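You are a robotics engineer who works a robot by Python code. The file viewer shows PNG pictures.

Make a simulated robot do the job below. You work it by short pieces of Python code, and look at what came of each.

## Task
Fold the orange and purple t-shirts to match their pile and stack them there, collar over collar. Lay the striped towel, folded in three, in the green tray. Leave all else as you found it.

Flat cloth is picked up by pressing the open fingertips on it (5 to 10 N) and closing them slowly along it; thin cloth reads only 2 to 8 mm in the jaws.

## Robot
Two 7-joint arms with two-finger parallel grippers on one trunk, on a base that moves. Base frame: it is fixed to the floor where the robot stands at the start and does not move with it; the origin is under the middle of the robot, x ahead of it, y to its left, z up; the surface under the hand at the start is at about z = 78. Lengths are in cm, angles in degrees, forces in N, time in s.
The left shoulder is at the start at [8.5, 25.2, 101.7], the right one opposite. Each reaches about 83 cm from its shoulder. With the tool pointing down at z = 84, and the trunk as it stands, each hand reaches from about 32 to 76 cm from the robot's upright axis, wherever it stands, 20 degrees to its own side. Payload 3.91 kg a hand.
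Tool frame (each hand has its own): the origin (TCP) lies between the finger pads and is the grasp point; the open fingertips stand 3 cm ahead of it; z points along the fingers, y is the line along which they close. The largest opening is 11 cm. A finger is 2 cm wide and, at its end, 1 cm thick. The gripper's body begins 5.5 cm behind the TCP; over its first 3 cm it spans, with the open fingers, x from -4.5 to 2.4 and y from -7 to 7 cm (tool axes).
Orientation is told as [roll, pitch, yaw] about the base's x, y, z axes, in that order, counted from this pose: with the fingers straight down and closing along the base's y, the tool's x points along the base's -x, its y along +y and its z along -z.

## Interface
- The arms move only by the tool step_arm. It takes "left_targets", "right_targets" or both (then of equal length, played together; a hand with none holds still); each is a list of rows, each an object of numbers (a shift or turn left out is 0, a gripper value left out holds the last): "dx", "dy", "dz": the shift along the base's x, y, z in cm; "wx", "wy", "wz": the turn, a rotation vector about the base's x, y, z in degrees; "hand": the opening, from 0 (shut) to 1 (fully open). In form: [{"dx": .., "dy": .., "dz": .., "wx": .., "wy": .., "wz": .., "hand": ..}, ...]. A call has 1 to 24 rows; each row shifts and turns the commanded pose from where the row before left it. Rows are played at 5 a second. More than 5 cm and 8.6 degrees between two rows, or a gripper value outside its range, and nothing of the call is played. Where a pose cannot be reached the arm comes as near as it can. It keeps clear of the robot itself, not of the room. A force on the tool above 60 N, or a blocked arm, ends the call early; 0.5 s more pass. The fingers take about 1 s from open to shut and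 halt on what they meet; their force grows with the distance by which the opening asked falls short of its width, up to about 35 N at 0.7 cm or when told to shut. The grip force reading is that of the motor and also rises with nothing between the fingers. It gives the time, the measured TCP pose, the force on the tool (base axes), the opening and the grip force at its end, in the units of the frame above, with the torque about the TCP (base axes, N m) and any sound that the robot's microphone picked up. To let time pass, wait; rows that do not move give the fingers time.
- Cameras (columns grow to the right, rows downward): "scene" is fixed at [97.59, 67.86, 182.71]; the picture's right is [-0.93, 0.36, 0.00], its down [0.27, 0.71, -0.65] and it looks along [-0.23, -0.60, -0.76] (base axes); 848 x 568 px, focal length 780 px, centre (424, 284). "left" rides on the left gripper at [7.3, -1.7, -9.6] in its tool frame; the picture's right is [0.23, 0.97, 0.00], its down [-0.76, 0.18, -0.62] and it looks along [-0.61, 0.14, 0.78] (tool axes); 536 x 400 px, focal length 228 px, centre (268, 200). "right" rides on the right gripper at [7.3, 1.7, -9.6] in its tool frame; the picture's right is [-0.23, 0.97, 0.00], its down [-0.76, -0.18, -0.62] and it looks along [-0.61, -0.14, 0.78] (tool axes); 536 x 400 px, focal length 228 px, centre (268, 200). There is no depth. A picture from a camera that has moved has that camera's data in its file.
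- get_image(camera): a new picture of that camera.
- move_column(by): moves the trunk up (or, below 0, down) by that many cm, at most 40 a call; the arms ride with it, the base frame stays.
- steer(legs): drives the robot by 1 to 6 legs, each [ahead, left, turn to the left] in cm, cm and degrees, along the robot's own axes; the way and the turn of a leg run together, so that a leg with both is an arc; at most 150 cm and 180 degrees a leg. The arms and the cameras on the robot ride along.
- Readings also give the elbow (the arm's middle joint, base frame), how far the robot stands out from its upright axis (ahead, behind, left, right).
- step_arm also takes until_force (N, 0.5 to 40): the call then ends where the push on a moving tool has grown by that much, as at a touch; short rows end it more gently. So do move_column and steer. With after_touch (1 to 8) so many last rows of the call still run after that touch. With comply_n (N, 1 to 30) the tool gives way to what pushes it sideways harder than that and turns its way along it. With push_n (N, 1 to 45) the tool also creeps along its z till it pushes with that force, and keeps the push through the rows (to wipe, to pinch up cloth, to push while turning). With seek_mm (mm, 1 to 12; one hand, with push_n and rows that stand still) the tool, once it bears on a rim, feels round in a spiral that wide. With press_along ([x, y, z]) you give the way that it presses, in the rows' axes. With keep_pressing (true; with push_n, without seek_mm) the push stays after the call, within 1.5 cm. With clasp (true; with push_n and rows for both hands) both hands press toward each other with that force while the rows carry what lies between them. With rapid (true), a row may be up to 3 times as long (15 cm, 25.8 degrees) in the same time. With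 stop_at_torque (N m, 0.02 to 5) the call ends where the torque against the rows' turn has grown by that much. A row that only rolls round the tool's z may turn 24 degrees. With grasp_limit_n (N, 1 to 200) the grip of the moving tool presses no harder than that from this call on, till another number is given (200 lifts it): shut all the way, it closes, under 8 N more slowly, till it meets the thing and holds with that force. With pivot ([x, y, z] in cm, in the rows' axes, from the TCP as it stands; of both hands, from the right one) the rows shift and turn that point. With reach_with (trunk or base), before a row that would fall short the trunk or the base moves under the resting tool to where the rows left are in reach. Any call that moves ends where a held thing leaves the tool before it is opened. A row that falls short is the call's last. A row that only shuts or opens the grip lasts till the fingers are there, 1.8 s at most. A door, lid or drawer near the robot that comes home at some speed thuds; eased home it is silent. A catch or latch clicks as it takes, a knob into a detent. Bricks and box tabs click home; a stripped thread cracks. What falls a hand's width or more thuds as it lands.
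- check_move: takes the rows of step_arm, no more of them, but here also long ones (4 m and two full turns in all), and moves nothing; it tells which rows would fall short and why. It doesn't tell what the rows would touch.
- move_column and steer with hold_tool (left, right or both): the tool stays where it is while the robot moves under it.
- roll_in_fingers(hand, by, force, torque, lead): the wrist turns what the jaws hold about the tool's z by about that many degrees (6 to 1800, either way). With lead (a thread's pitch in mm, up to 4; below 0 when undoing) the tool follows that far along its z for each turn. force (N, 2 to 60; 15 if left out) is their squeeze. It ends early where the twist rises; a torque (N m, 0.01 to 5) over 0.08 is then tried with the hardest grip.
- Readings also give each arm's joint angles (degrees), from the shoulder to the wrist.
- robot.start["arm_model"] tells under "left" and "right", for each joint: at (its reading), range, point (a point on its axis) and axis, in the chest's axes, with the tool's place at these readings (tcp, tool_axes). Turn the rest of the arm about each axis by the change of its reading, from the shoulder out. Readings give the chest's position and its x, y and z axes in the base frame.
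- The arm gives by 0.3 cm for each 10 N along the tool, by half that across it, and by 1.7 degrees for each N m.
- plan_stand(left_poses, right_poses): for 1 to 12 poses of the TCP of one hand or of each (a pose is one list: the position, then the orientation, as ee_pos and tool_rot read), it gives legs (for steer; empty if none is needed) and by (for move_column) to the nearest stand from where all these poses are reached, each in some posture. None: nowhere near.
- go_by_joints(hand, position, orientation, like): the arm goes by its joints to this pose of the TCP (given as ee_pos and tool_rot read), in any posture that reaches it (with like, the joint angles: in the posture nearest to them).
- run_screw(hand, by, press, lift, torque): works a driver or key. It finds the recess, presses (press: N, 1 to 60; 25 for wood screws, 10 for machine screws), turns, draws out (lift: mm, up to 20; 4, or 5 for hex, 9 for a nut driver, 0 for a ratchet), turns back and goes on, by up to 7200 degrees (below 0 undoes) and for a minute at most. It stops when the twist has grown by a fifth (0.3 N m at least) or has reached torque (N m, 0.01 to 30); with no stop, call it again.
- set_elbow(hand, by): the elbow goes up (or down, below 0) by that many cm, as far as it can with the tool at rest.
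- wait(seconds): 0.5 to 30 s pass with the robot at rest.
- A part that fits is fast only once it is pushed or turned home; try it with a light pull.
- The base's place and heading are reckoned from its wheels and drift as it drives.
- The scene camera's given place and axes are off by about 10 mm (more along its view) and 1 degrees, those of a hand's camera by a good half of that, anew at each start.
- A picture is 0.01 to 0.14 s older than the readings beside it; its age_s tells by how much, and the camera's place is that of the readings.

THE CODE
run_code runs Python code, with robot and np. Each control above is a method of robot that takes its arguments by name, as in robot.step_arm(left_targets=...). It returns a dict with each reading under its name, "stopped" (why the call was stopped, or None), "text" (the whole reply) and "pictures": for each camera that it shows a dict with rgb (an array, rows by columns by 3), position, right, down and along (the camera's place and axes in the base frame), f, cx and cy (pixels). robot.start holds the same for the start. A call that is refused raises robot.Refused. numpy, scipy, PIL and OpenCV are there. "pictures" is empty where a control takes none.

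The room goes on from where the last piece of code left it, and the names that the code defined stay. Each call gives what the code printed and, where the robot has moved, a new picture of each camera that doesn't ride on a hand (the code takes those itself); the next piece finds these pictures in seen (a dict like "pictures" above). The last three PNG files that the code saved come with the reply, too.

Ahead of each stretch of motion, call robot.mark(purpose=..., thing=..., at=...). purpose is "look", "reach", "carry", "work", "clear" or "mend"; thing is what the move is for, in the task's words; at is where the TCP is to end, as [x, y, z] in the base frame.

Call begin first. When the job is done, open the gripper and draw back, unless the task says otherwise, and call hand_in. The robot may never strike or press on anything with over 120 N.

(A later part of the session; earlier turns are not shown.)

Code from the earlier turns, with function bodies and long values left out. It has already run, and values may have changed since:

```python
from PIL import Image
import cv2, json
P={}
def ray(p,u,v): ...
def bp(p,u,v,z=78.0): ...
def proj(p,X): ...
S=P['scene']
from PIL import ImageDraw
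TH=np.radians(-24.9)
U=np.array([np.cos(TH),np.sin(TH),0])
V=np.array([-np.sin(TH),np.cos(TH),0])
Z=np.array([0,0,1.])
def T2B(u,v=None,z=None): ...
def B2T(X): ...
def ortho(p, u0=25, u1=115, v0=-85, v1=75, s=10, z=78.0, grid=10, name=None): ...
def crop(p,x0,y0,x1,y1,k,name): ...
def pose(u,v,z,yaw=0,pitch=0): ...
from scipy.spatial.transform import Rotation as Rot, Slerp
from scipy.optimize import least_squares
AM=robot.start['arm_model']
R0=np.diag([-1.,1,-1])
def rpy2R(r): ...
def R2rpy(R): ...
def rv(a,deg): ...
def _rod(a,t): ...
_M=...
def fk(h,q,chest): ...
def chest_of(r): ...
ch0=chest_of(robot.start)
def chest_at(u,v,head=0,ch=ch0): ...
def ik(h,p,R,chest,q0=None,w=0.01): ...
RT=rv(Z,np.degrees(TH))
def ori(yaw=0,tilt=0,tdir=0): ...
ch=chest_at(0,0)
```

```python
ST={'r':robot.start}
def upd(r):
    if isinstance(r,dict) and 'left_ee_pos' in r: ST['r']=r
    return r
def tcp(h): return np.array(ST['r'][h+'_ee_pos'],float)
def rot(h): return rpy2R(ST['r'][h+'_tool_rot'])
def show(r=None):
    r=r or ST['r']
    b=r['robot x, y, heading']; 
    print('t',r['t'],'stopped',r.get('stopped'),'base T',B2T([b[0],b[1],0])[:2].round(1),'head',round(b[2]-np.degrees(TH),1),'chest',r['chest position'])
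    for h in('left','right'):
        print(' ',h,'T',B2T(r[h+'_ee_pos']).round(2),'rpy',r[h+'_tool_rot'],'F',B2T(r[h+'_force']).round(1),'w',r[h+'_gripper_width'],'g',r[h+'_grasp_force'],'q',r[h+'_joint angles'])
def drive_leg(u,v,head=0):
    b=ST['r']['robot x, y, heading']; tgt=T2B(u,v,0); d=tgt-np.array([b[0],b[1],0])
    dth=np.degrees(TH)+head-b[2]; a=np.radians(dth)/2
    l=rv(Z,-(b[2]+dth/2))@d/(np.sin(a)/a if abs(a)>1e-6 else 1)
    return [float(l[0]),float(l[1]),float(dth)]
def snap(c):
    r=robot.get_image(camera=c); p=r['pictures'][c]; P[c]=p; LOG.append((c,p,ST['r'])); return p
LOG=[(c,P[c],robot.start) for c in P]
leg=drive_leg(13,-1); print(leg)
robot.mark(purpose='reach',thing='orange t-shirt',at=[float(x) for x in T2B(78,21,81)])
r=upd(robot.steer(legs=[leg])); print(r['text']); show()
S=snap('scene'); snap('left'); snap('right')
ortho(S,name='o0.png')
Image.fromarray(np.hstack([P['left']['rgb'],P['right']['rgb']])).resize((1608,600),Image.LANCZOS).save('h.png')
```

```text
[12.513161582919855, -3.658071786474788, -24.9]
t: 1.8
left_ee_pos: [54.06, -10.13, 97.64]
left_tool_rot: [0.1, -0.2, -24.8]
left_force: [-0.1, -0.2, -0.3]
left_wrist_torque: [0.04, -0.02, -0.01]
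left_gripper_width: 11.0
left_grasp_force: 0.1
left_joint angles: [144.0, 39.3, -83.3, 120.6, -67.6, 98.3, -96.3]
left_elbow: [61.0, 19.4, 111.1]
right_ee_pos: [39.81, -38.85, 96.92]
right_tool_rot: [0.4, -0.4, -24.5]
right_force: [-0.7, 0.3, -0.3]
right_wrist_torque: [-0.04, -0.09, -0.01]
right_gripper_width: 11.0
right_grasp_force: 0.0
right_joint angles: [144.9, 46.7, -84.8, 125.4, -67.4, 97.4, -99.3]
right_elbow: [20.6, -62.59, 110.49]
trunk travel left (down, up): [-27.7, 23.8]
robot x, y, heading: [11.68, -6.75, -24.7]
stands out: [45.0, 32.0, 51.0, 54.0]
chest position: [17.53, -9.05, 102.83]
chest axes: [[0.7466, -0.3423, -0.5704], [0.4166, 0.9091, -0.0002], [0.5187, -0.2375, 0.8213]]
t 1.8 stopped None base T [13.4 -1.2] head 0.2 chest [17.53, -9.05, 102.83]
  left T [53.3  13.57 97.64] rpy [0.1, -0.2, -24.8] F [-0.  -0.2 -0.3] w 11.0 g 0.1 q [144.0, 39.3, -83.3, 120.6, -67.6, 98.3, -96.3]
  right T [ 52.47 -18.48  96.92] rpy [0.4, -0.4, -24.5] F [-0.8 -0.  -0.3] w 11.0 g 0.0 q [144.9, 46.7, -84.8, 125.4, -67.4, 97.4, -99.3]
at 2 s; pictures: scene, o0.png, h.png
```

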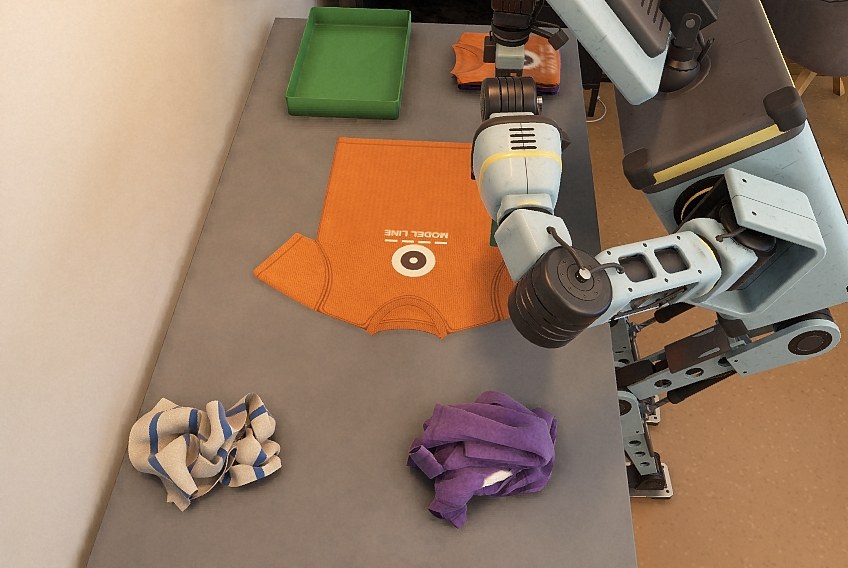

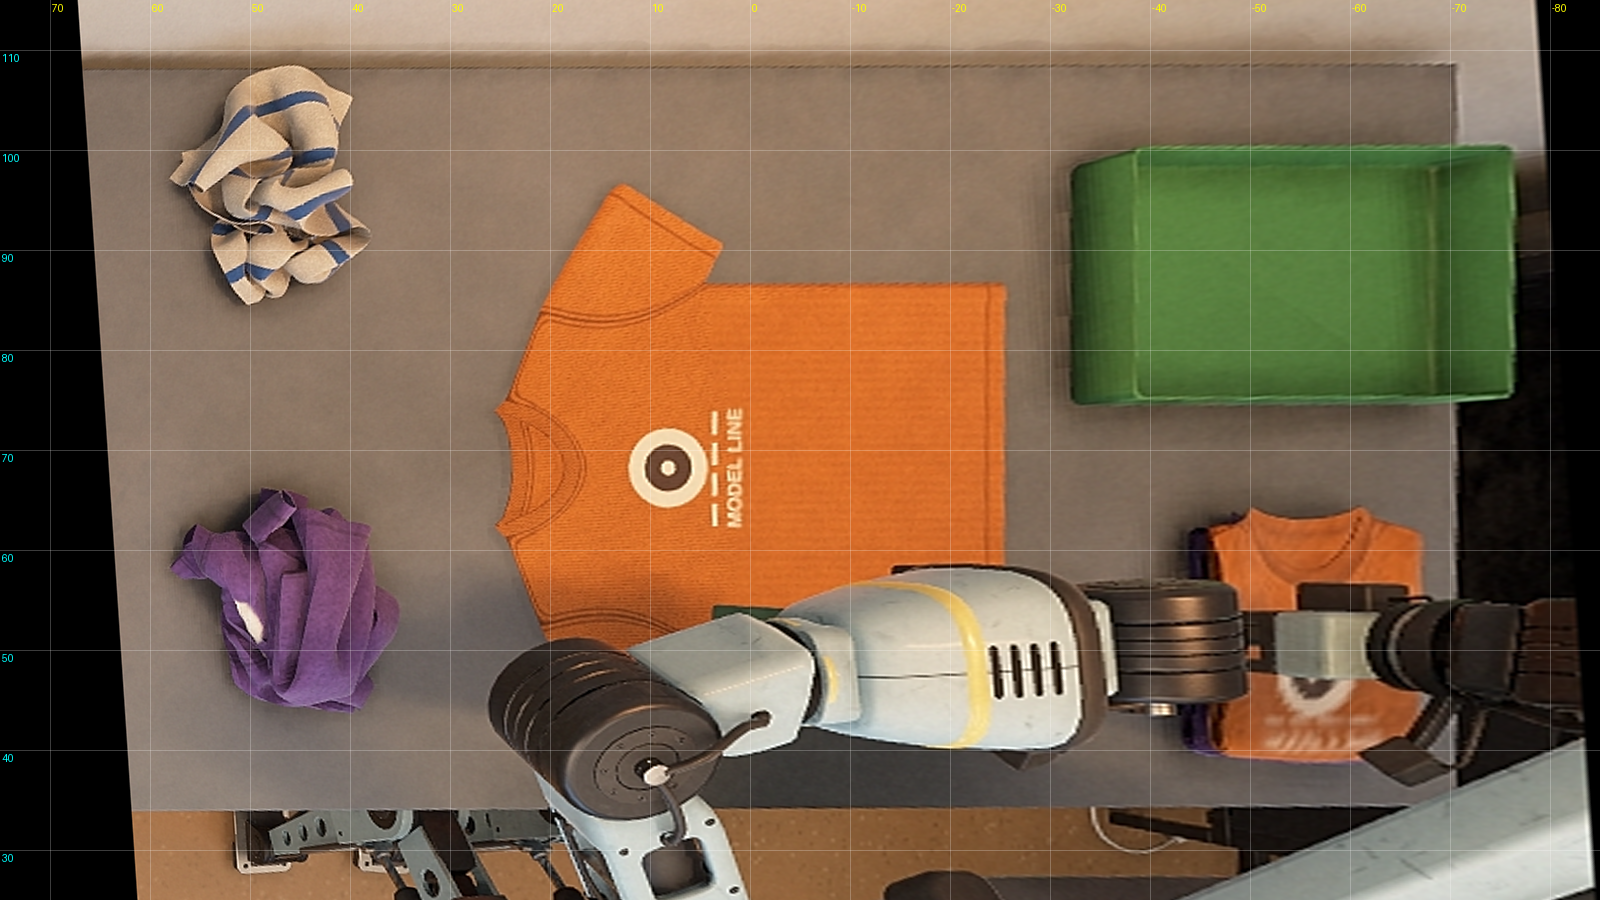

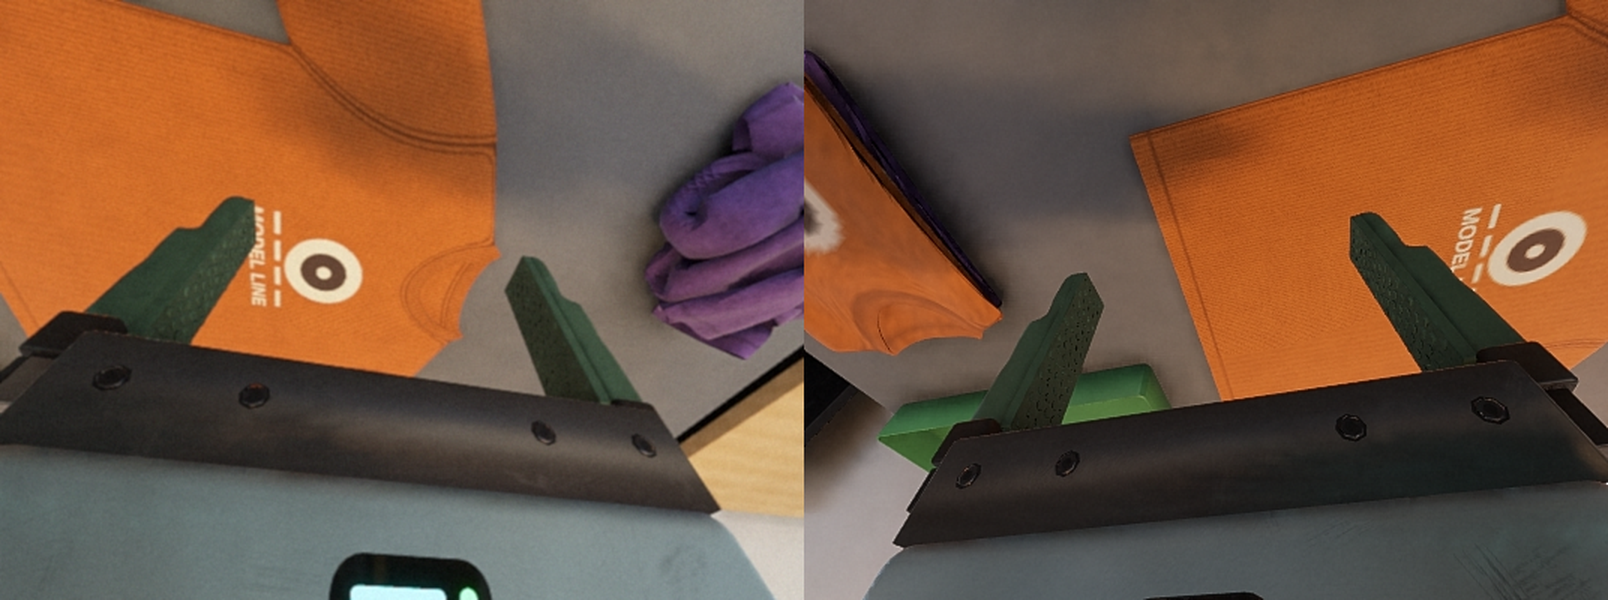

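```python
ortho(S,32,70,-75,-37,s=24,z=80.6,grid=5,name='o0.png')
a=ortho(P['left'],35,100,-35,45,s=10); b=ortho(P['right'],35,100,-70,10,s=10)
Image.fromarray(np.hstack([np.array(a),np.array(b)])).save('o1.png')
crop(P['right'],0,20,180,260,5,'c1.png')
```

```text
at 2 s; pictures: o0.png, o1.png, c1.png
```

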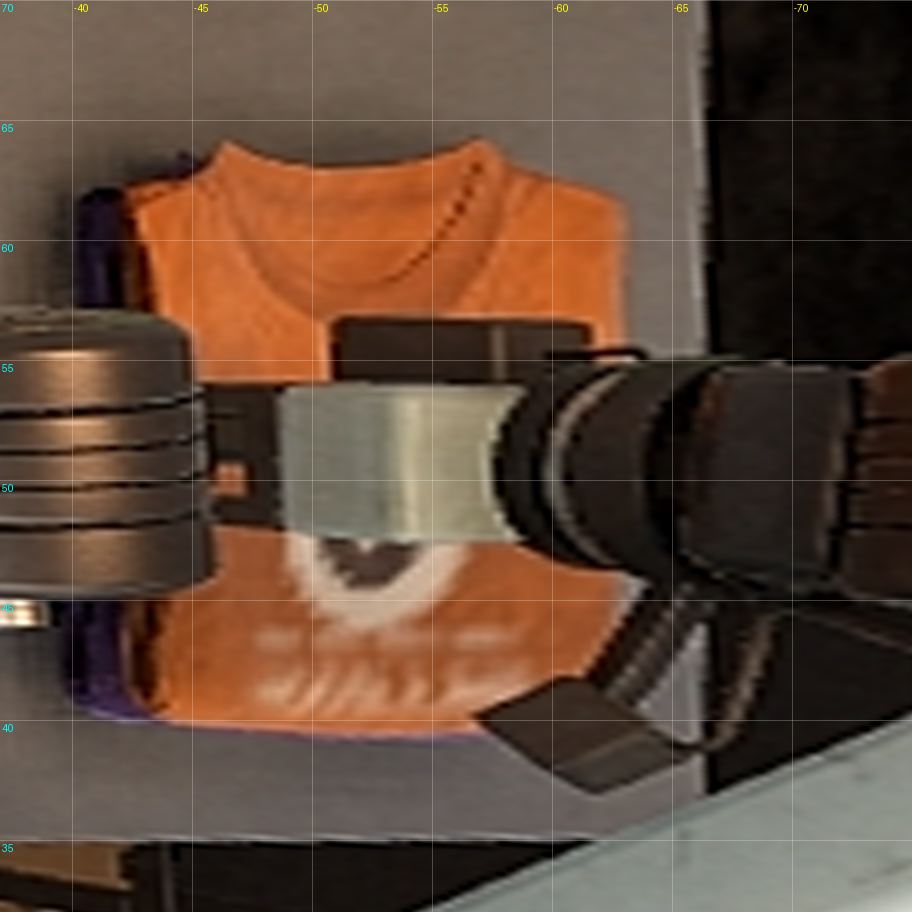

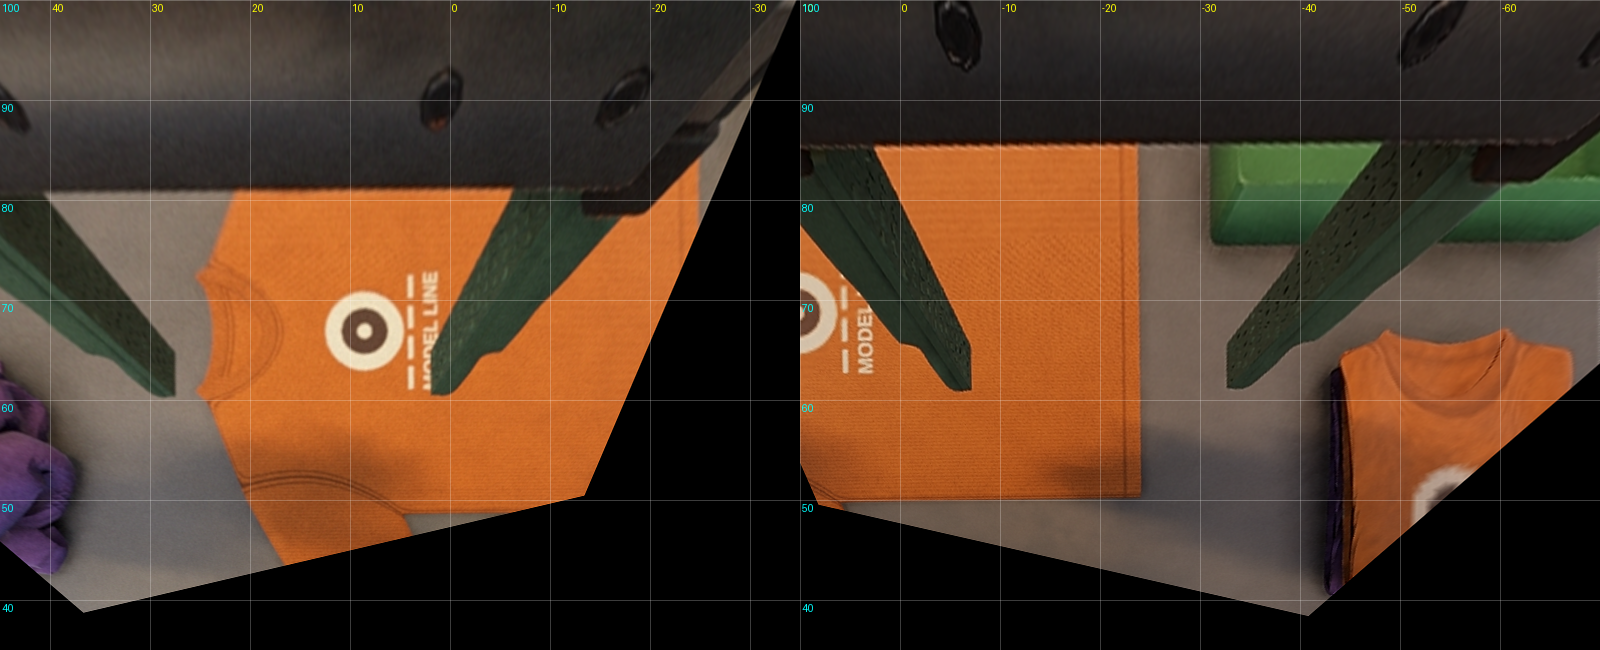

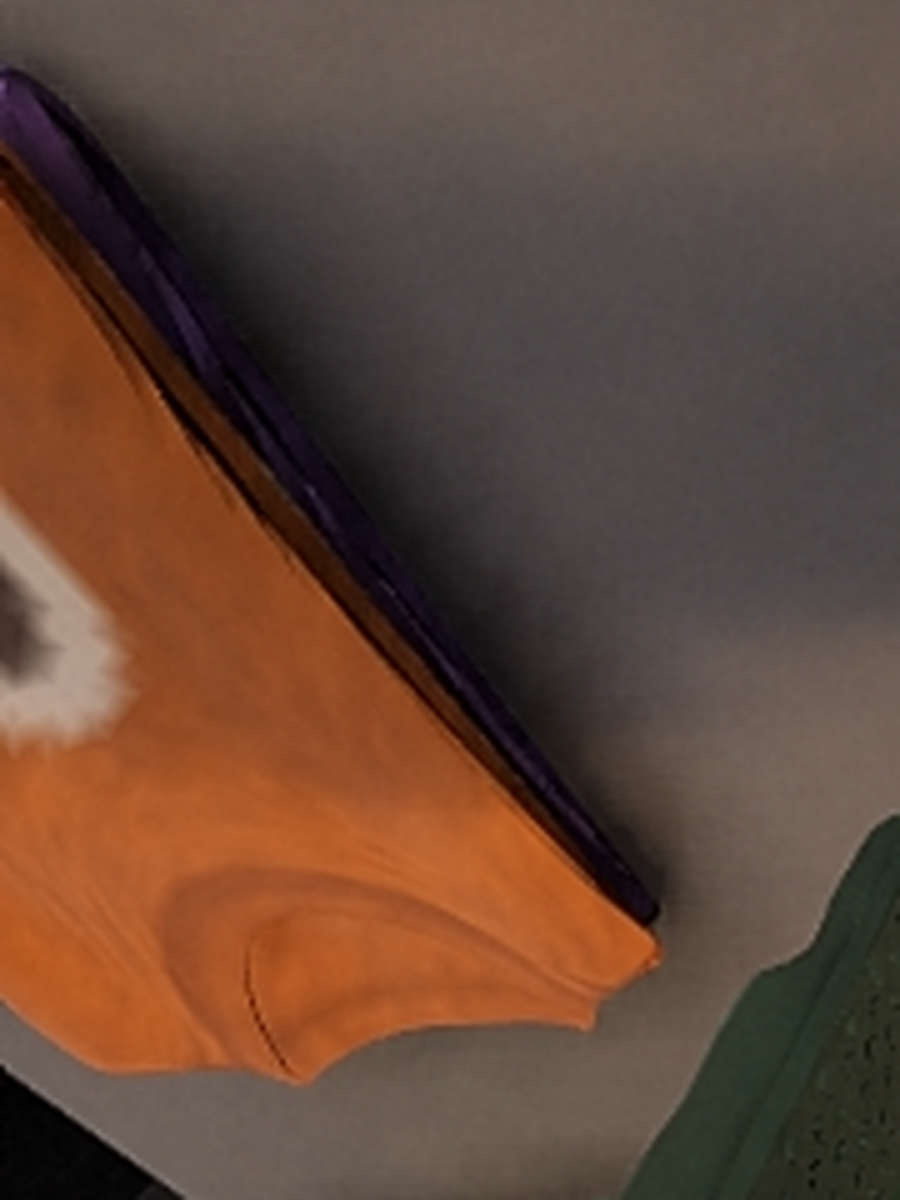

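```python
def fingerpts(h,r=None,zs=(3,)):
    r=r or ST['r']; w=r[h+'_gripper_width']/2; R=rpy2R(r[h+'_tool_rot']); t=np.array(r[h+'_ee_pos'])
    return np.array([t+R@np.array([x,s*y,z]) for z in zs for s in(-1,1) for x,y in((1,w),(-1,w),(-1,w+1),(1,w+1))])
def mark_img(p,pts,k=3,box=None,col=(255,0,0),I=None,labels=None):
    x0,y0,x1,y1=box or (0,0,p['rgb'].shape[1],p['rgb'].shape[0])
    if I is None: I=Image.fromarray(p['rgb'][y0:y1,x0:x1]).resize((int((x1-x0)*k),int((y1-y0)*k)),Image.LANCZOS)
    d=ImageDraw.Draw(I)
    if len(pts):
      for i,q in enumerate(proj(p,np.array(pts))):
        x,y=(q[0]-x0)*k,(q[1]-y0)*k; d.ellipse([x-3,y-3,x+3,y+3],outline=col)
        if labels: d.text((x+5,y-5),str(labels[i]),fill=col)
    return I
def gam(p,g=0.6):
    q=dict(p); q['rgb']=(255*(p['rgb']/255.)**g).astype(np.uint8); return q
for h in('left','right'):
    mark_img(gam(P[h]),fingerpts(h,zs=(3,0,-3)),k=5,box=(110,110,430,290)).save(h+'.png')
    print(proj(P[h],fingerpts(h)).round(1))
```

```text
[[177.1 137.3]
 [177.6 167. ]
 [161.  163.8]
 [159.  133.5]
 [353.6 174.3]
 [340.6 198.2]
 [353.8 200.8]
 [367.8 177.3]]
[[181.9 172.8]
 [195.1 196.8]
 [181.9 199.3]
 [167.8 175.8]
 [358.4 135.3]
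 [358.  165.1]
 [374.6 161.9]
 [376.6 131.4]]
at 2 s; pictures: left.png, right.png
```

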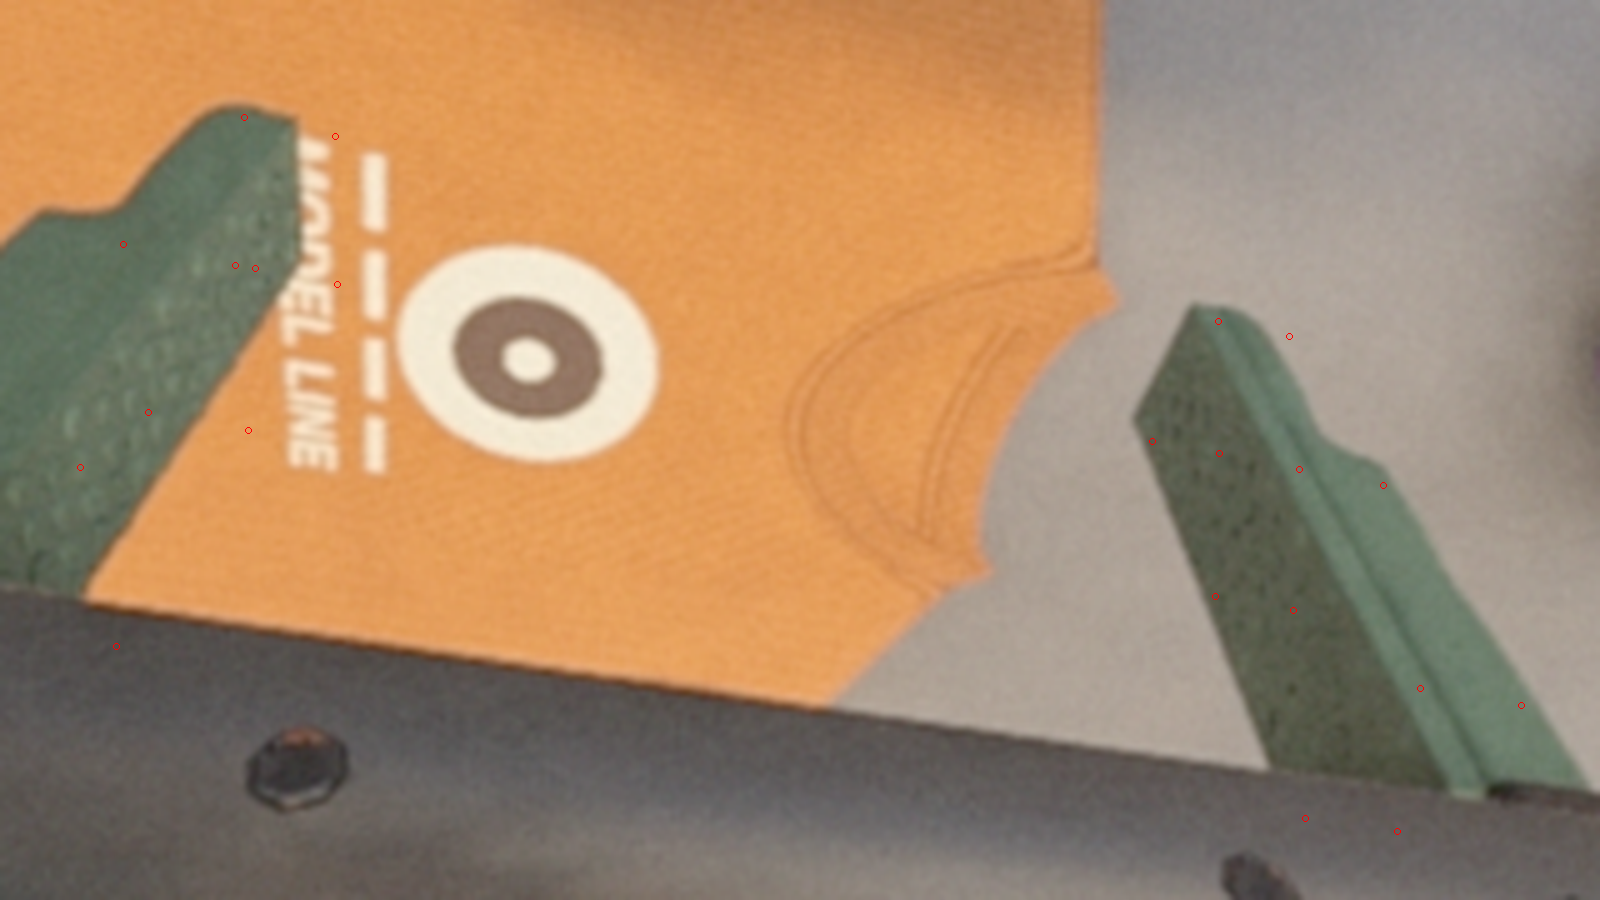

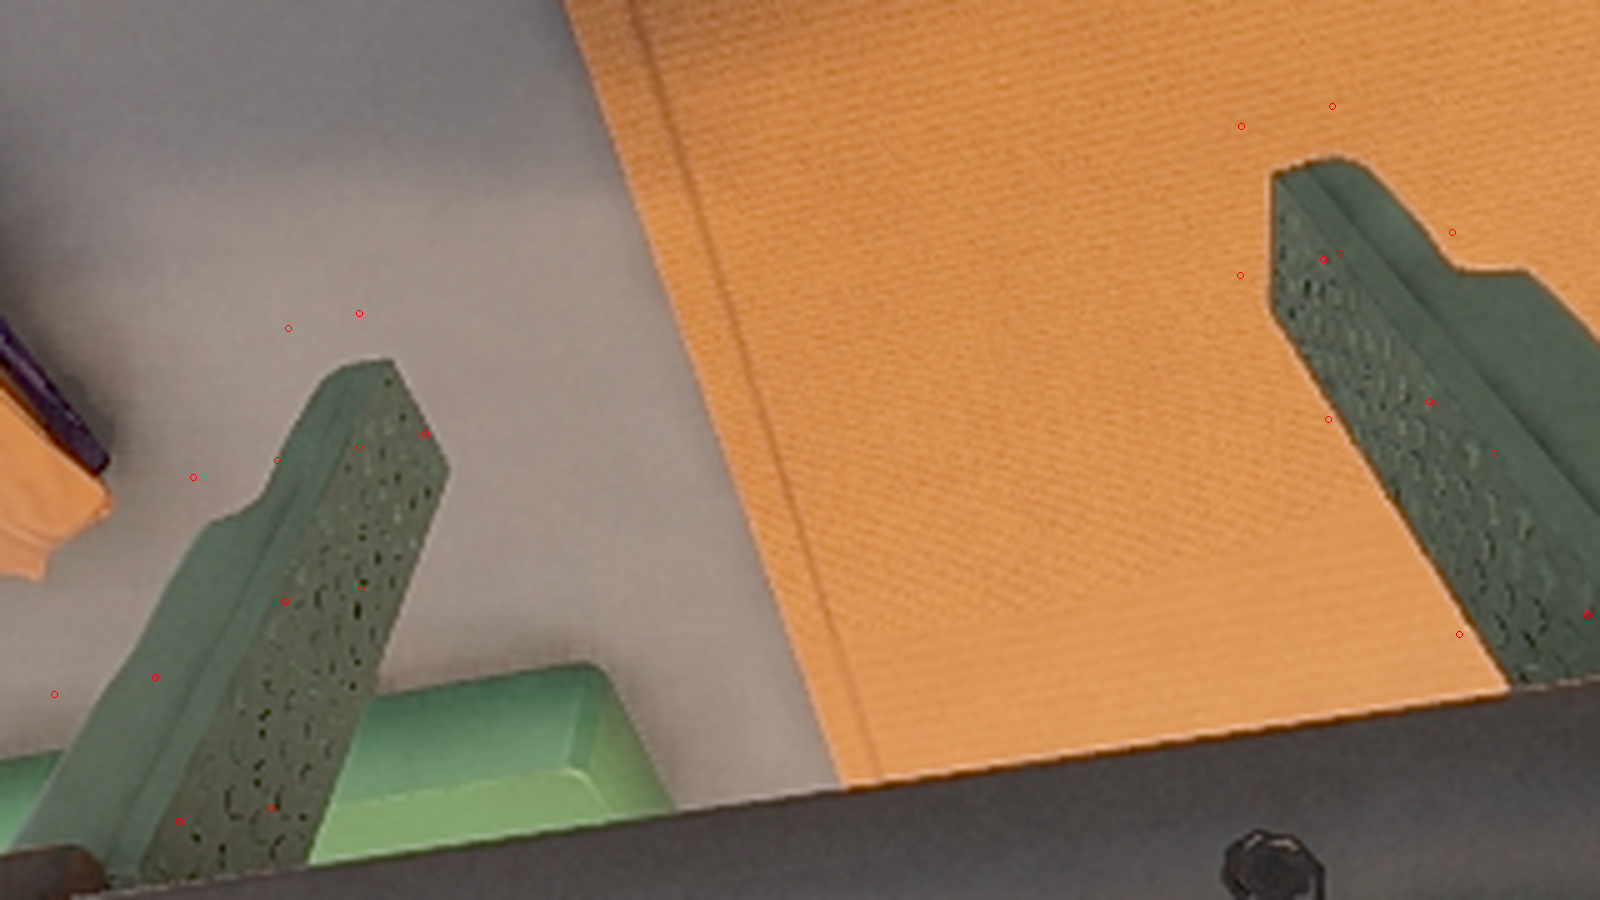

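```python
CAMT={'left':(np.array([7.3,-1.7,-9.6]),),'right':(np.array([7.3,1.7,-9.6]),)}
CAL={'scene':np.zeros(6),'left':np.zeros(6),'right':np.zeros(6)}
def corr(p,c,x=None):
    x=CAL[c] if x is None else x
    A=np.stack([p['right'],p['down'],p['along']],1).astype(float)
    uu,_,vt=np.linalg.svd(A); A=uu@vt
    q=dict(p); q['position']=np.array(p['position'])+A@x[:3]
    A2=A@Rot.from_rotvec(np.radians(x[3:])).as_matrix()
    q['right'],q['down'],q['along']=A2.T
    return q
def patch(p,u,v,half,s=10,z=78.2):
    return np.array(ortho(p,u-half,u+half,v-half,v+half,s=s,z=z,grid=0)).astype(np.float32)
def feat(a):
    g=(a[...,0]-a[...,2])/(a.sum(-1)+30)*3+ np.log(a.sum(-1)+30)*0.5
    return cv2.GaussianBlur(g,(0,0),1.2)
FE=dict(logo=(68.3,8.3),hemN=(50,-25.3),hemF=(86.6,-25.4),slvN1=(40,12.8),slvN2=(46,2.8),pitN=(50,4.5),shN=(52,20.5),colN=(62,24.8),colF=(74.2,24.8),slvF1=(96.6,12.8),slvF2=(90.5,2.8),shF=(84,20.6))
S0=LOG[0][1]
OBS=[]
def match_all(i):
    c,p,r=LOG[i]; pc=corr(p,c)
    for n,(u,v) in FE.items():
        q=proj(pc,T2B(u,v,78.2))
        if not(8<q[0]<528 and 8<q[1]<330): continue
        hs=4 if n=='logo' else 2.5
        t=feat(patch(S0,u,v,hs)); im=feat(patch(pc,u,v,hs+3))
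        m=cv2.matchTemplate(im,t,cv2.TM_CCOEFF_NORMED); _,mx,_,loc=cv2.minMaxLoc(m)
        du,dv=(30-loc[1])/10,(30-loc[0])/10
        if mx>0.88:
            OBS.append((i,n,proj(pc,T2B(u+du,v+dv,78.2))))
        print(i,c,n,round(mx,2),du,dv)
for i in (1,2,4,5): match_all(i)
```

```text
1 left logo 0.23 2.8 3.0
1 left slvN1 0.99 -0.7 -0.2
1 left shN 0.68 -0.6 -3.0
1 left colN 0.5 -0.9 1.2
1 left colF -0.02 1.8 -0.6
1 left slvF1 0.76 2.6 0.1
1 left shF 0.17 0.1 3.0
2 right logo 0.97 0.7 1.2
2 right hemN 0.99 0.1 0.8
2 right hemF 0.62 -3.0 -0.4
2 right slvN1 1.0 0.2 1.1
2 right slvN2 0.99 0.4 1.0
2 right pitN 1.0 0.1 0.8
2 right shN 0.74 3.0 1.6
2 right colN 0.99 0.5 1.3
2 right colF 0.61 -2.0 2.0
2 right slvF1 0.86 -1.0 -1.3
2 right slvF2 0.5 3.0 1.5
2 right shF 0.89 1.3 1.4
4 left logo 0.99 -1.4 0.2
4 left hemF 0.67 -3.0 0.0
4 left pitN 0.94 -1.0 0.2
4 left shN 1.0 -1.3 -0.3
4 left colN 1.0 -1.5 -0.3
4 left colF 1.0 -1.8 -0.3
4 left slvF1 0.78 3.0 -3.0
4 left slvF2 0.51 -3.0 -3.0
4 left shF 0.51 -3.0 0.5
5 right logo 0.98 0.4 1.8
5 right hemN 0.95 0.3 1.2
5 right hemF 0.9 -1.0 1.5
5 right pitN 0.48 -1.1 1.2
5 right slvF1 0.56 3.0 -3.0
5 right slvF2 0.41 -0.4 3.0
5 right shF 0.76 1.8 1.5
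at 2 s; pictures: none, as the robot has not moved
```

```python
OBS=[o for o in OBS if (o[0],o[1]) not in((2,'shF'),(5,'hemF'))]
for n,(u,v) in FE.items(): OBS.append((0,n,proj(S0,T2B(u,v,78.2))))
FOBS={'left':np.array([(169.4,133.6),(169.8,162.6),(348.8,170.8),(336.6,193.4)]),'right':np.array([(188.4,182),(200,203.6),(364.6,145),(364.2,172)])}
def shifted(p,st,arm):
    q=dict(p); Rz=rv(Z,st[2]); c=T2B(13,-1,0)
    q['position']=Rz@(np.array(p['position'])-c)+c+T2B(st[0],st[1],0)+arm
    for k in('right','down','along'): q[k]=Rz@p[k]
    return q
names=list(FE); 
def solve(extra=None,ztab=(78.0,0.4),verbose=True):
    idx=sorted({o[0] for o in OBS if LOG[o[0]][0]!='scene'})
    def unpack(x):
        return dict(scene=x[0:6],left=x[6:12],right=x[12:18]),x[18],x[19:22],x[22:24],x[24:24+2*len(names)].reshape(-1,2),x[24+2*len(names):].reshape(-1,3)
    def f(x):
        C,z,st,fg,pts,arm=unpack(x); res=[]
        res+=list(C['scene']/[.7,.7,1.2,.7,.7,.7])+list(C['left']/[.4,.4,.6,.5,.5,.5])+list(C['right']/[.4,.4,.6,.5,.5,.5])
        res+=[(z-ztab[0])/ztab[1]]+list(st/[.4,.4,.4])+[(fg[0]-1)/.1,(fg[1]-3)/.1]+list(arm.ravel()/.25)
        for i,n,q in OBS:
            c,p,r=LOG[i]; pc=corr(p,c,C[c])
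            if c!='scene': pc=shifted(pc,st if i>=3 else np.zeros(3),arm[idx.index(i)])
            res+=list((proj(pc,T2B(*pts[names.index(n)],z+.2))-q)/0.8)
        for h,i in(('left',4),('right',5)):
            c,p,r=LOG[i]; R=rpy2R(r[h+'_tool_rot']); t=np.array(r[h+'_ee_pos'])
            X=np.array([t+R@np.array([a*fg[0],s*5.5,fg[1]]) for s in(-1,1) for a in(1,-1)])
            res+=list((proj(corr(p,c,C[c]),X)-FOBS[h]).ravel()/0.8)
        return np.array(res)
    x0=np.r_[np.zeros(18),78,np.zeros(3),1,3,np.array([FE[n] for n in names]).ravel(),np.zeros(3*len(idx))]
    s=least_squares(f,x0); C,z,st,fg,pts,arm=unpack(s.x)
    if verbose:
        print('cost',s.cost,'z',z,'stand',st.round(2),'fg',fg.round(2)); print({k:v.round(2) for k,v in C.items()}); print({n:p.round(1).tolist() for n,p in zip(names,pts)}); print([B2T(a).round(2) for a in arm])
    return C,z,st,pts
C,z,st,pts=solve(); CAL.update(C)
```

```text
cost 9.574313288962392 z 77.8393954545397 stand [ 0.01 -0.15 -0.36] fg [0.93 2.97]
{'scene': array([ 0.3 ,  0.06,  0.67, -0.1 ,  0.11,  0.08]), 'left': array([ 0.29,  0.15,  0.17, -0.4 ,  0.24,  0.24]), 'right': array([-0.28, -0.36,  0.  ,  0.55, -0.35, -0.03])}
{'logo': [67.7, 8.6], 'hemN': [49.4, -24.9], 'hemF': [85.8, -24.9], 'slvN1': [39.6, 13.2], 'slvN2': [45.6, 3.2], 'pitN': [49.5, 4.8], 'shN': [51.4, 20.6], 'colN': [61.4, 24.9], 'colF': [73.6, 24.9], 'slvF1': [95.8, 13.0], 'slvF2': [89.7, 3.1], 'shF': [83.3, 20.7]}
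[array([0.16, 0.02, 0.07]), array([-0.12,  0.05, -0.15]), array([0.09, 0.08, 0.29]), array([-0.09, -0.14, -0.11])]
at 2 s; pictures: none, as the robot has not moved
```

```python
from scipy.ndimage import gaussian_filter1d
def W(u,v,z,R=None,w=None): return (T2B(u,v,z),R,w)
HANDCMD={'left':11.0,'right':11.0}
def plan(paths,speed=15,rspeed=36,smooth=0.0,ramp=0.5,minrows=2):
    """paths: {hand:[(pos,R,width_cm)...]} all of the same length; returns {hand: rows}, poses"""
    n=len(next(iter(paths.values()))); K={}
    for h,ws in paths.items():
        p=[tcp(h)];R=[rot(h)];w=[HANDCMD[h]]
        for a in ws:
            p.append(p[-1] if a[0] is None else np.array(a[0],float)); R.append(R[-1] if a[1] is None else a[1]); w.append(w[-1] if a[2] is None else a[2])
        K[h]=(np.array(p),Rot.from_matrix(np.array(R)),np.array(w,float))
    sp=np.broadcast_to(np.array(speed,float),(n,))
    dur=np.array([max(max(np.linalg.norm(K[h][0][i+1]-K[h][0][i])/sp[i],np.degrees((K[h][1][i+1]*K[h][1][i].inv()).magnitude())/rspeed,abs(K[h][2][i+1]-K[h][2][i])/12,0.02) for h in K) for i in range(n)])
    tk=np.r_[0,np.cumsum(dur)]; Tt=tk[-1]; ramp=min(ramp,Tt)
    N=max(minrows,int(np.ceil((Tt+ramp)/0.2)))
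    tt=np.linspace(0,Tt+ramp,2001); vel=np.clip(np.minimum(tt,Tt+ramp-tt)/max(ramp,1e-3),0,1); s=np.cumsum(vel); s=(s-s[0])/(s[-1]-s[0])*Tt
    ts=np.clip(np.interp(np.linspace(0,Tt+ramp,N+1),tt,s),0,Tt)
    rows={};poses={}
    for h,(p,R,w) in K.items():
        fine=np.linspace(0,Tt,401); pf=np.stack([np.interp(fine,tk,p[:,k]) for k in range(3)],1)
        if smooth:
            ext=np.r_[2*pf[0]-pf[:0:-1],pf,2*pf[-1]-pf[-2::-1]]
            pf=gaussian_filter1d(ext,smooth/Tt*400,axis=0,mode='nearest')[400:801]
        ps=np.stack([np.interp(ts,fine,pf[:,k]) for k in range(3)],1); Rs=Slerp(tk,R)(ts); ws=np.interp(ts,tk,w)
        rr=[]
        for i in range(N):
            d=ps[i+1]-ps[i]; o=(Rs[i+1]*Rs[i].inv()).as_rotvec(degrees=True)
            rr.append(dict(dx=float(d[0]),dy=float(d[1]),dz=float(d[2]),wx=float(o[0]),wy=float(o[1]),wz=float(o[2]),hand=float(np.clip(ws[i+1]/11,0,1))))
        rows[h]=rr; poses[h]=(ps,Rs,ws)
    return rows,poses
def simik(poses,chest=None,q0=None,step=2):
    chest=chest or chest_of(ST['r'])
    for h,(ps,Rs,ws) in poses.items():
        q=np.array(ST['r'][h+'_joint angles']) if q0 is None else q0[h]; bad=[]
        for i in list(range(0,len(ps),step))+[len(ps)-1]:
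            q,e,er=ik(h,ps[i],Rs[i].as_matrix(),chest,q)
            if e>.3 or er>1: bad.append((i,round(e,1),round(er,1)))
        print(h,'rows',len(ps)-1,'end q',q.round(0),'elbow',B2T(fk(h,q,chest)[2][3]).round(0),'bad',bad)
def merge(rows,k):
    out=[]
    for i in range(0,len(rows),k):
        g=rows[i:i+k]; R=Rot.identity()
        for r in g: R=Rot.from_rotvec([r['wx'],r['wy'],r['wz']],degrees=True)*R
        o=R.as_rotvec(degrees=True)
        out.append(dict(dx=sum(r['dx'] for r in g),dy=sum(r['dy'] for r in g),dz=sum(r['dz'] for r in g),wx=float(o[0]),wy=float(o[1]),wz=float(o[2])))
    return out
def check(rows,quiet=False):
    N=len(next(iter(rows.values()))); k=int(np.ceil(N/24))
    r=robot.check_move(**{h+'_targets':merge(v,k) for h,v in rows.items()})
    if not quiet: print('check(k=%d):'%k,r['text'])
    return r
def play(rows,poses=None,**kw):
    N=len(next(iter(rows.values()))); nc=int(np.ceil(N/24)); cuts=np.linspace(0,N,nc+1).round().astype(int)
    for a,b in zip(cuts[:-1],cuts[1:]):
        r=upd(robot.step_arm(**{h+'_targets':v[a:b] for h,v in rows.items()},**kw))
        for h in rows:
            if 'hand' in rows[h][b-1]: HANDCMD[h]=rows[h][b-1]['hand']*11
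        extra=[l for l in r['text'].split('\n') if not l.startswith(('t:','left_','right_','trunk travel','robot x','stands out','chest '))]
        if extra: print('  >>',extra)
        if r['stopped']: break
    if poses:
        for h in poses:
            e=np.linalg.norm(poses[h][0][-1]-tcp(h)); er=np.degrees((poses[h][1][-1]*Rot.from_matrix(rot(h)).inv()).magnitude())
            if e>.3 or er>1.5: print('  !! off',h,round(e,2),round(er,1))
    return r
def mark(purpose,thing,at): robot.mark(purpose=purpose,thing=thing,at=[round(float(x),1) for x in at])
def cam(c): return corr(snap(c),c)
rows,poses=plan({'left':[W(77.5,21.6,85,ori(90),4.0)],'right':[W(77.5,-23.4,85,ori(-90),4.0)]},speed=18)
simik(poses); r=check(rows); print({k:v for k,v in r.items() if k not in ST['r']})
```

```text
left rows 16 end q [131.  29. -98.  68. -83.  88. -52.] elbow [ 51.  38. 105.] bad []
right rows 16 end q [132.  30. -99.  69. -82.  87. -52.] elbow [ 52. -40. 105.] bad []
check(k=1): every row is in reach
{'every row is in reach': ''}
at 2 s; pictures: scene
```

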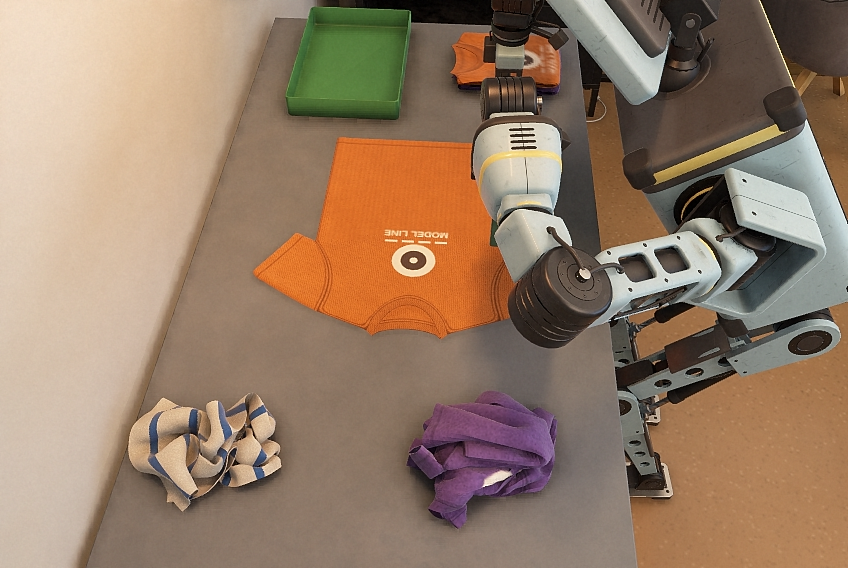

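```python
mark('reach','orange t-shirt',T2B(77.5,21.6,81))
play(rows,poses); show()
def hands_view(name='h.png',z=78.0,k=1.5):
    ims=[]
    for h in('left','right'):
        p=cam(h); f=fingerpts(h); f2=f.copy(); f2[:,2]=z
        I=mark_img(p,f2,k=k,col=(0,255,255)); ims.append(np.array(I))
    Image.fromarray(np.hstack(ims)).save(name)
def local(h,half=10,s=35,z=78.1,c=None):
    p=corr(P[h],h); c=B2T(tcp(h)) if c is None else c
    u0,v0=round(c[0]),round(c[1])
    return np.array(ortho(p,u0-half,u0+half,v0-half,v0+half,s=s,z=z,grid=2))
hands_view()
Image.fromarray(np.hstack([local('left'),local('right')])).save('o1.png')
```

```text
>> ["left joints allow a turn about the tool's z of: [120.0, -220.0]", "right joints allow a turn about the tool's z of: [220.0, -120.0]"]
t 5.6 stopped None base T [13.5 -1.2] head 0.2 chest [17.61, -9.12, 102.85]
  left T [77.68 21.52 84.95] rpy [0.1, 0.3, 65.3] F [-0.3 -0.1 -0.2] w 4.1 g 0.1 q [131.1, 29.2, -97.5, 67.9, -83.0, 87.9, -51.9]
  right T [ 77.61 -23.46  85.  ] rpy [0.1, -0.1, -115.0] F [-0.6  0.3 -0.3] w 4.1 g 0.1 q [131.7, 30.4, -98.2, 69.1, -82.9, 87.7, -51.4]
at 6 s; pictures: scene, h.png, o1.png
```

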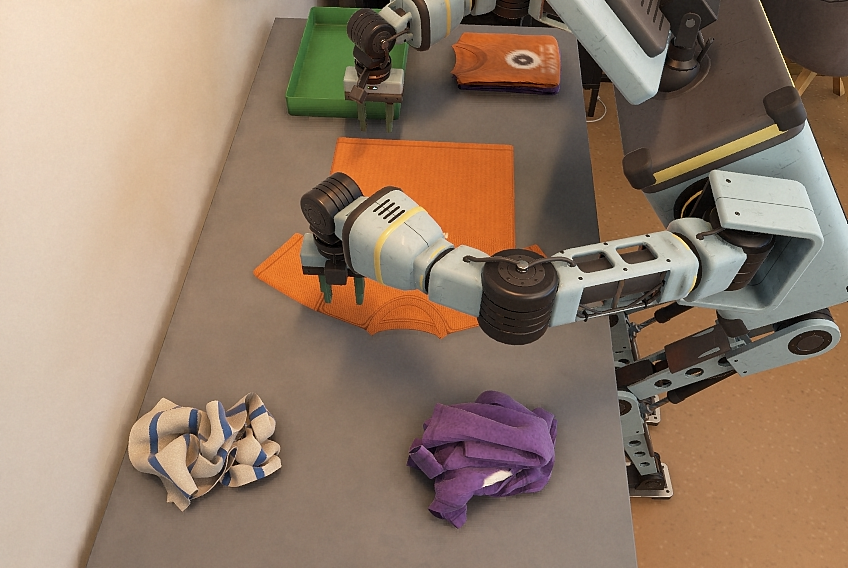

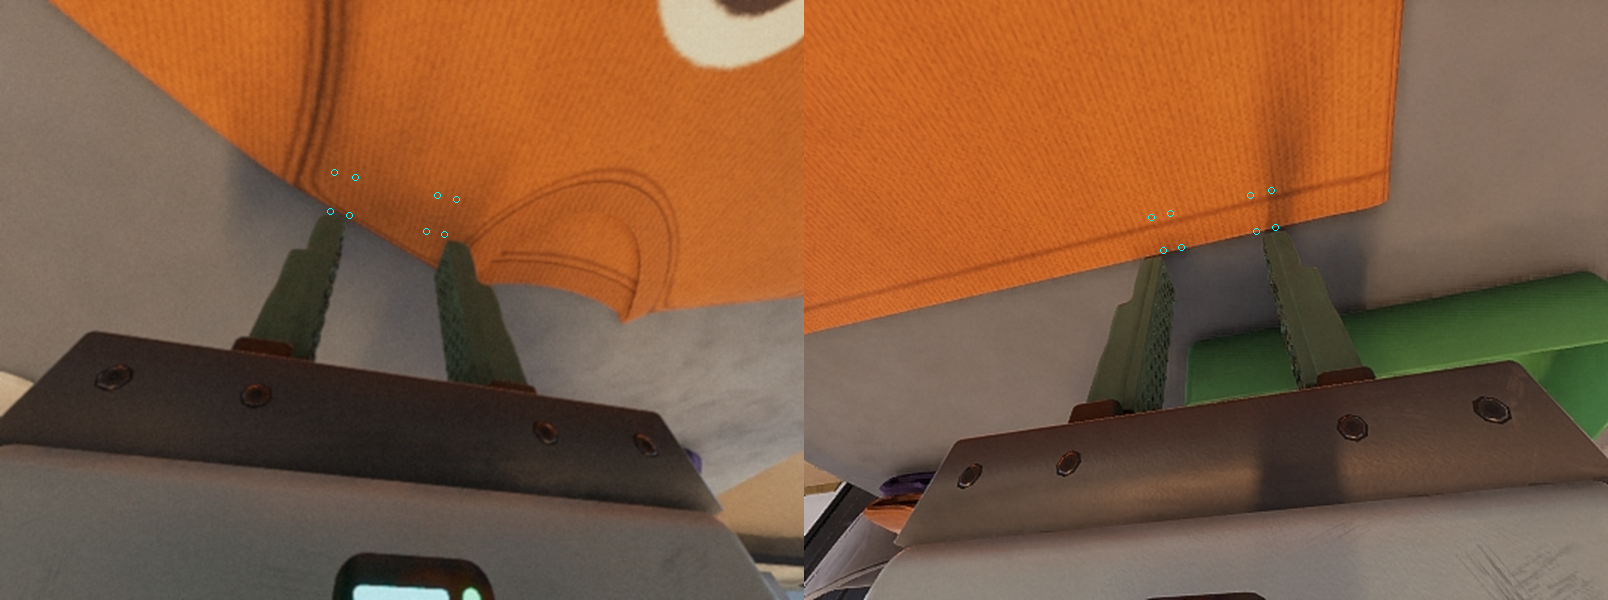

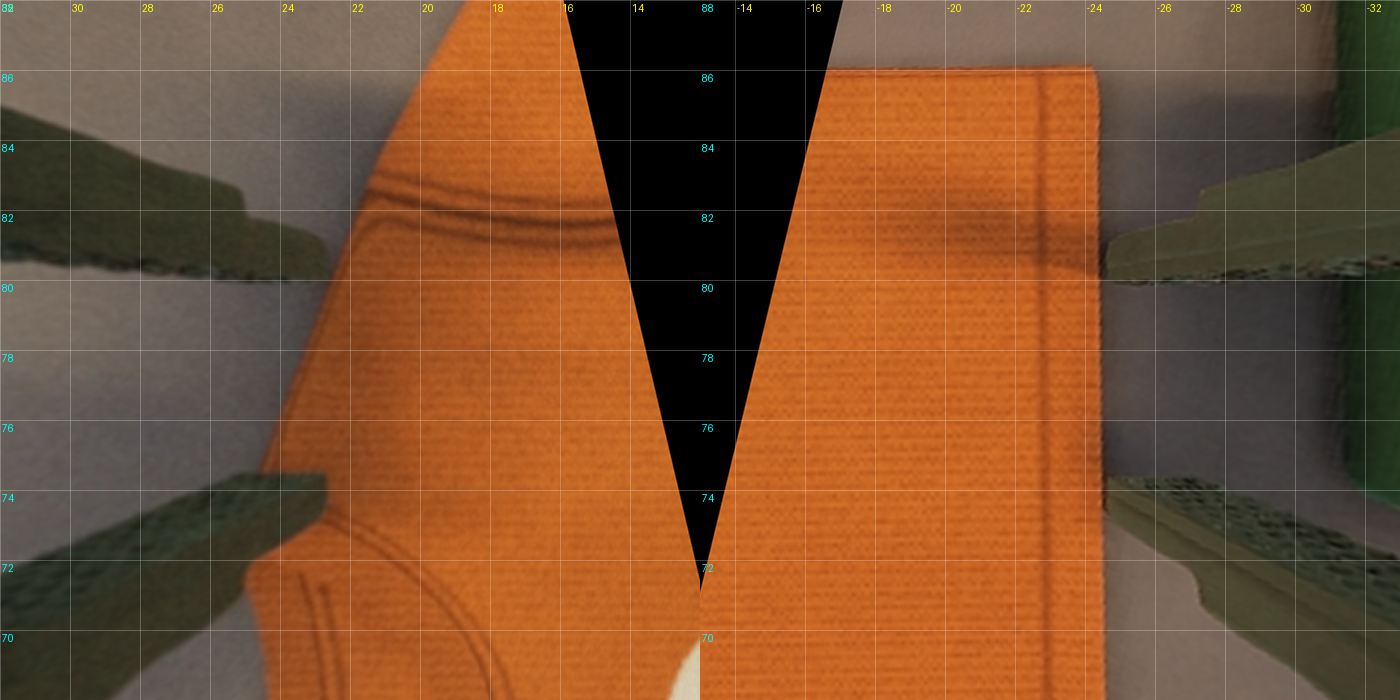

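```python
rows,poses=plan({'left':[W(77.0,21.7,81.7,ori(90))],'right':[W(77.8,-23.1,81.7,ori(-90))]},speed=8,ramp=0.3)
play(rows,poses); show()
def pinch(hands,push=7,n=8,still=4,hold=2,shift=None):
    rows={}
    for h in hands:
        w0=HANDCMD[h]; s=np.zeros(3) if shift is None or h not in shift else np.array(shift[h])/n
        rows[h]=[dict(hand=w0/11)]*still+[dict(dx=float(s[0]),dy=float(s[1]),dz=float(s[2]),hand=float(w0*(1-(i+1)/n)/11)) for i in range(n)]+[dict(hand=0.0)]*hold
    return play(rows,push_n=push)
r=pinch(['left','right']); show()
hands_view()
```

```text
>> ["left joints allow a turn about the tool's z of: [120.0, -220.0]", "right joints allow a turn about the tool's z of: [220.0, -120.0]"]
t 6.9 stopped None base T [13.5 -1.2] head 0.2 chest [17.62, -9.11, 102.85]
  left T [76.99 21.73 81.71] rpy [0.0, -0.2, 64.8] F [ 0.1  0.  -0.1] w 4.1 g 0.0 q [128.5, 30.5, -98.4, 70.6, -85.0, 85.1, -50.8]
  right T [ 77.8  -23.07  81.72] rpy [0.0, -0.2, -115.0] F [-0.5  0.2  1.4] w 3.8 g 0.8 q [128.6, 29.6, -98.8, 68.4, -84.4, 84.9, -51.3]
  >> ["left joints allow a turn about the tool's z of: [120.0, -220.0]", "right joints allow a turn about the tool's z of: [220.0, -120.0]"]
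t 11.5 stopped None base T [13.5 -1.2] head 0.2 chest [17.52, -9.09, 102.85]
  left T [76.91 21.68 81.27] rpy [-0.4, 0.0, 64.7] F [ 0.3 -0.3  8.1] w 0.31 g 34.8 q [127.9, 30.7, -98.3, 71.0, -85.5, 84.2, -50.7]
  right T [ 77.81 -23.02  81.65] rpy [0.2, 0.4, -115.0] F [-0.3  0.5  6.1] w 0.36 g 35.2 q [128.3, 29.7, -98.5, 68.4, -84.5, 84.5, -51.5]
at 12 s; pictures: scene, h.png
```

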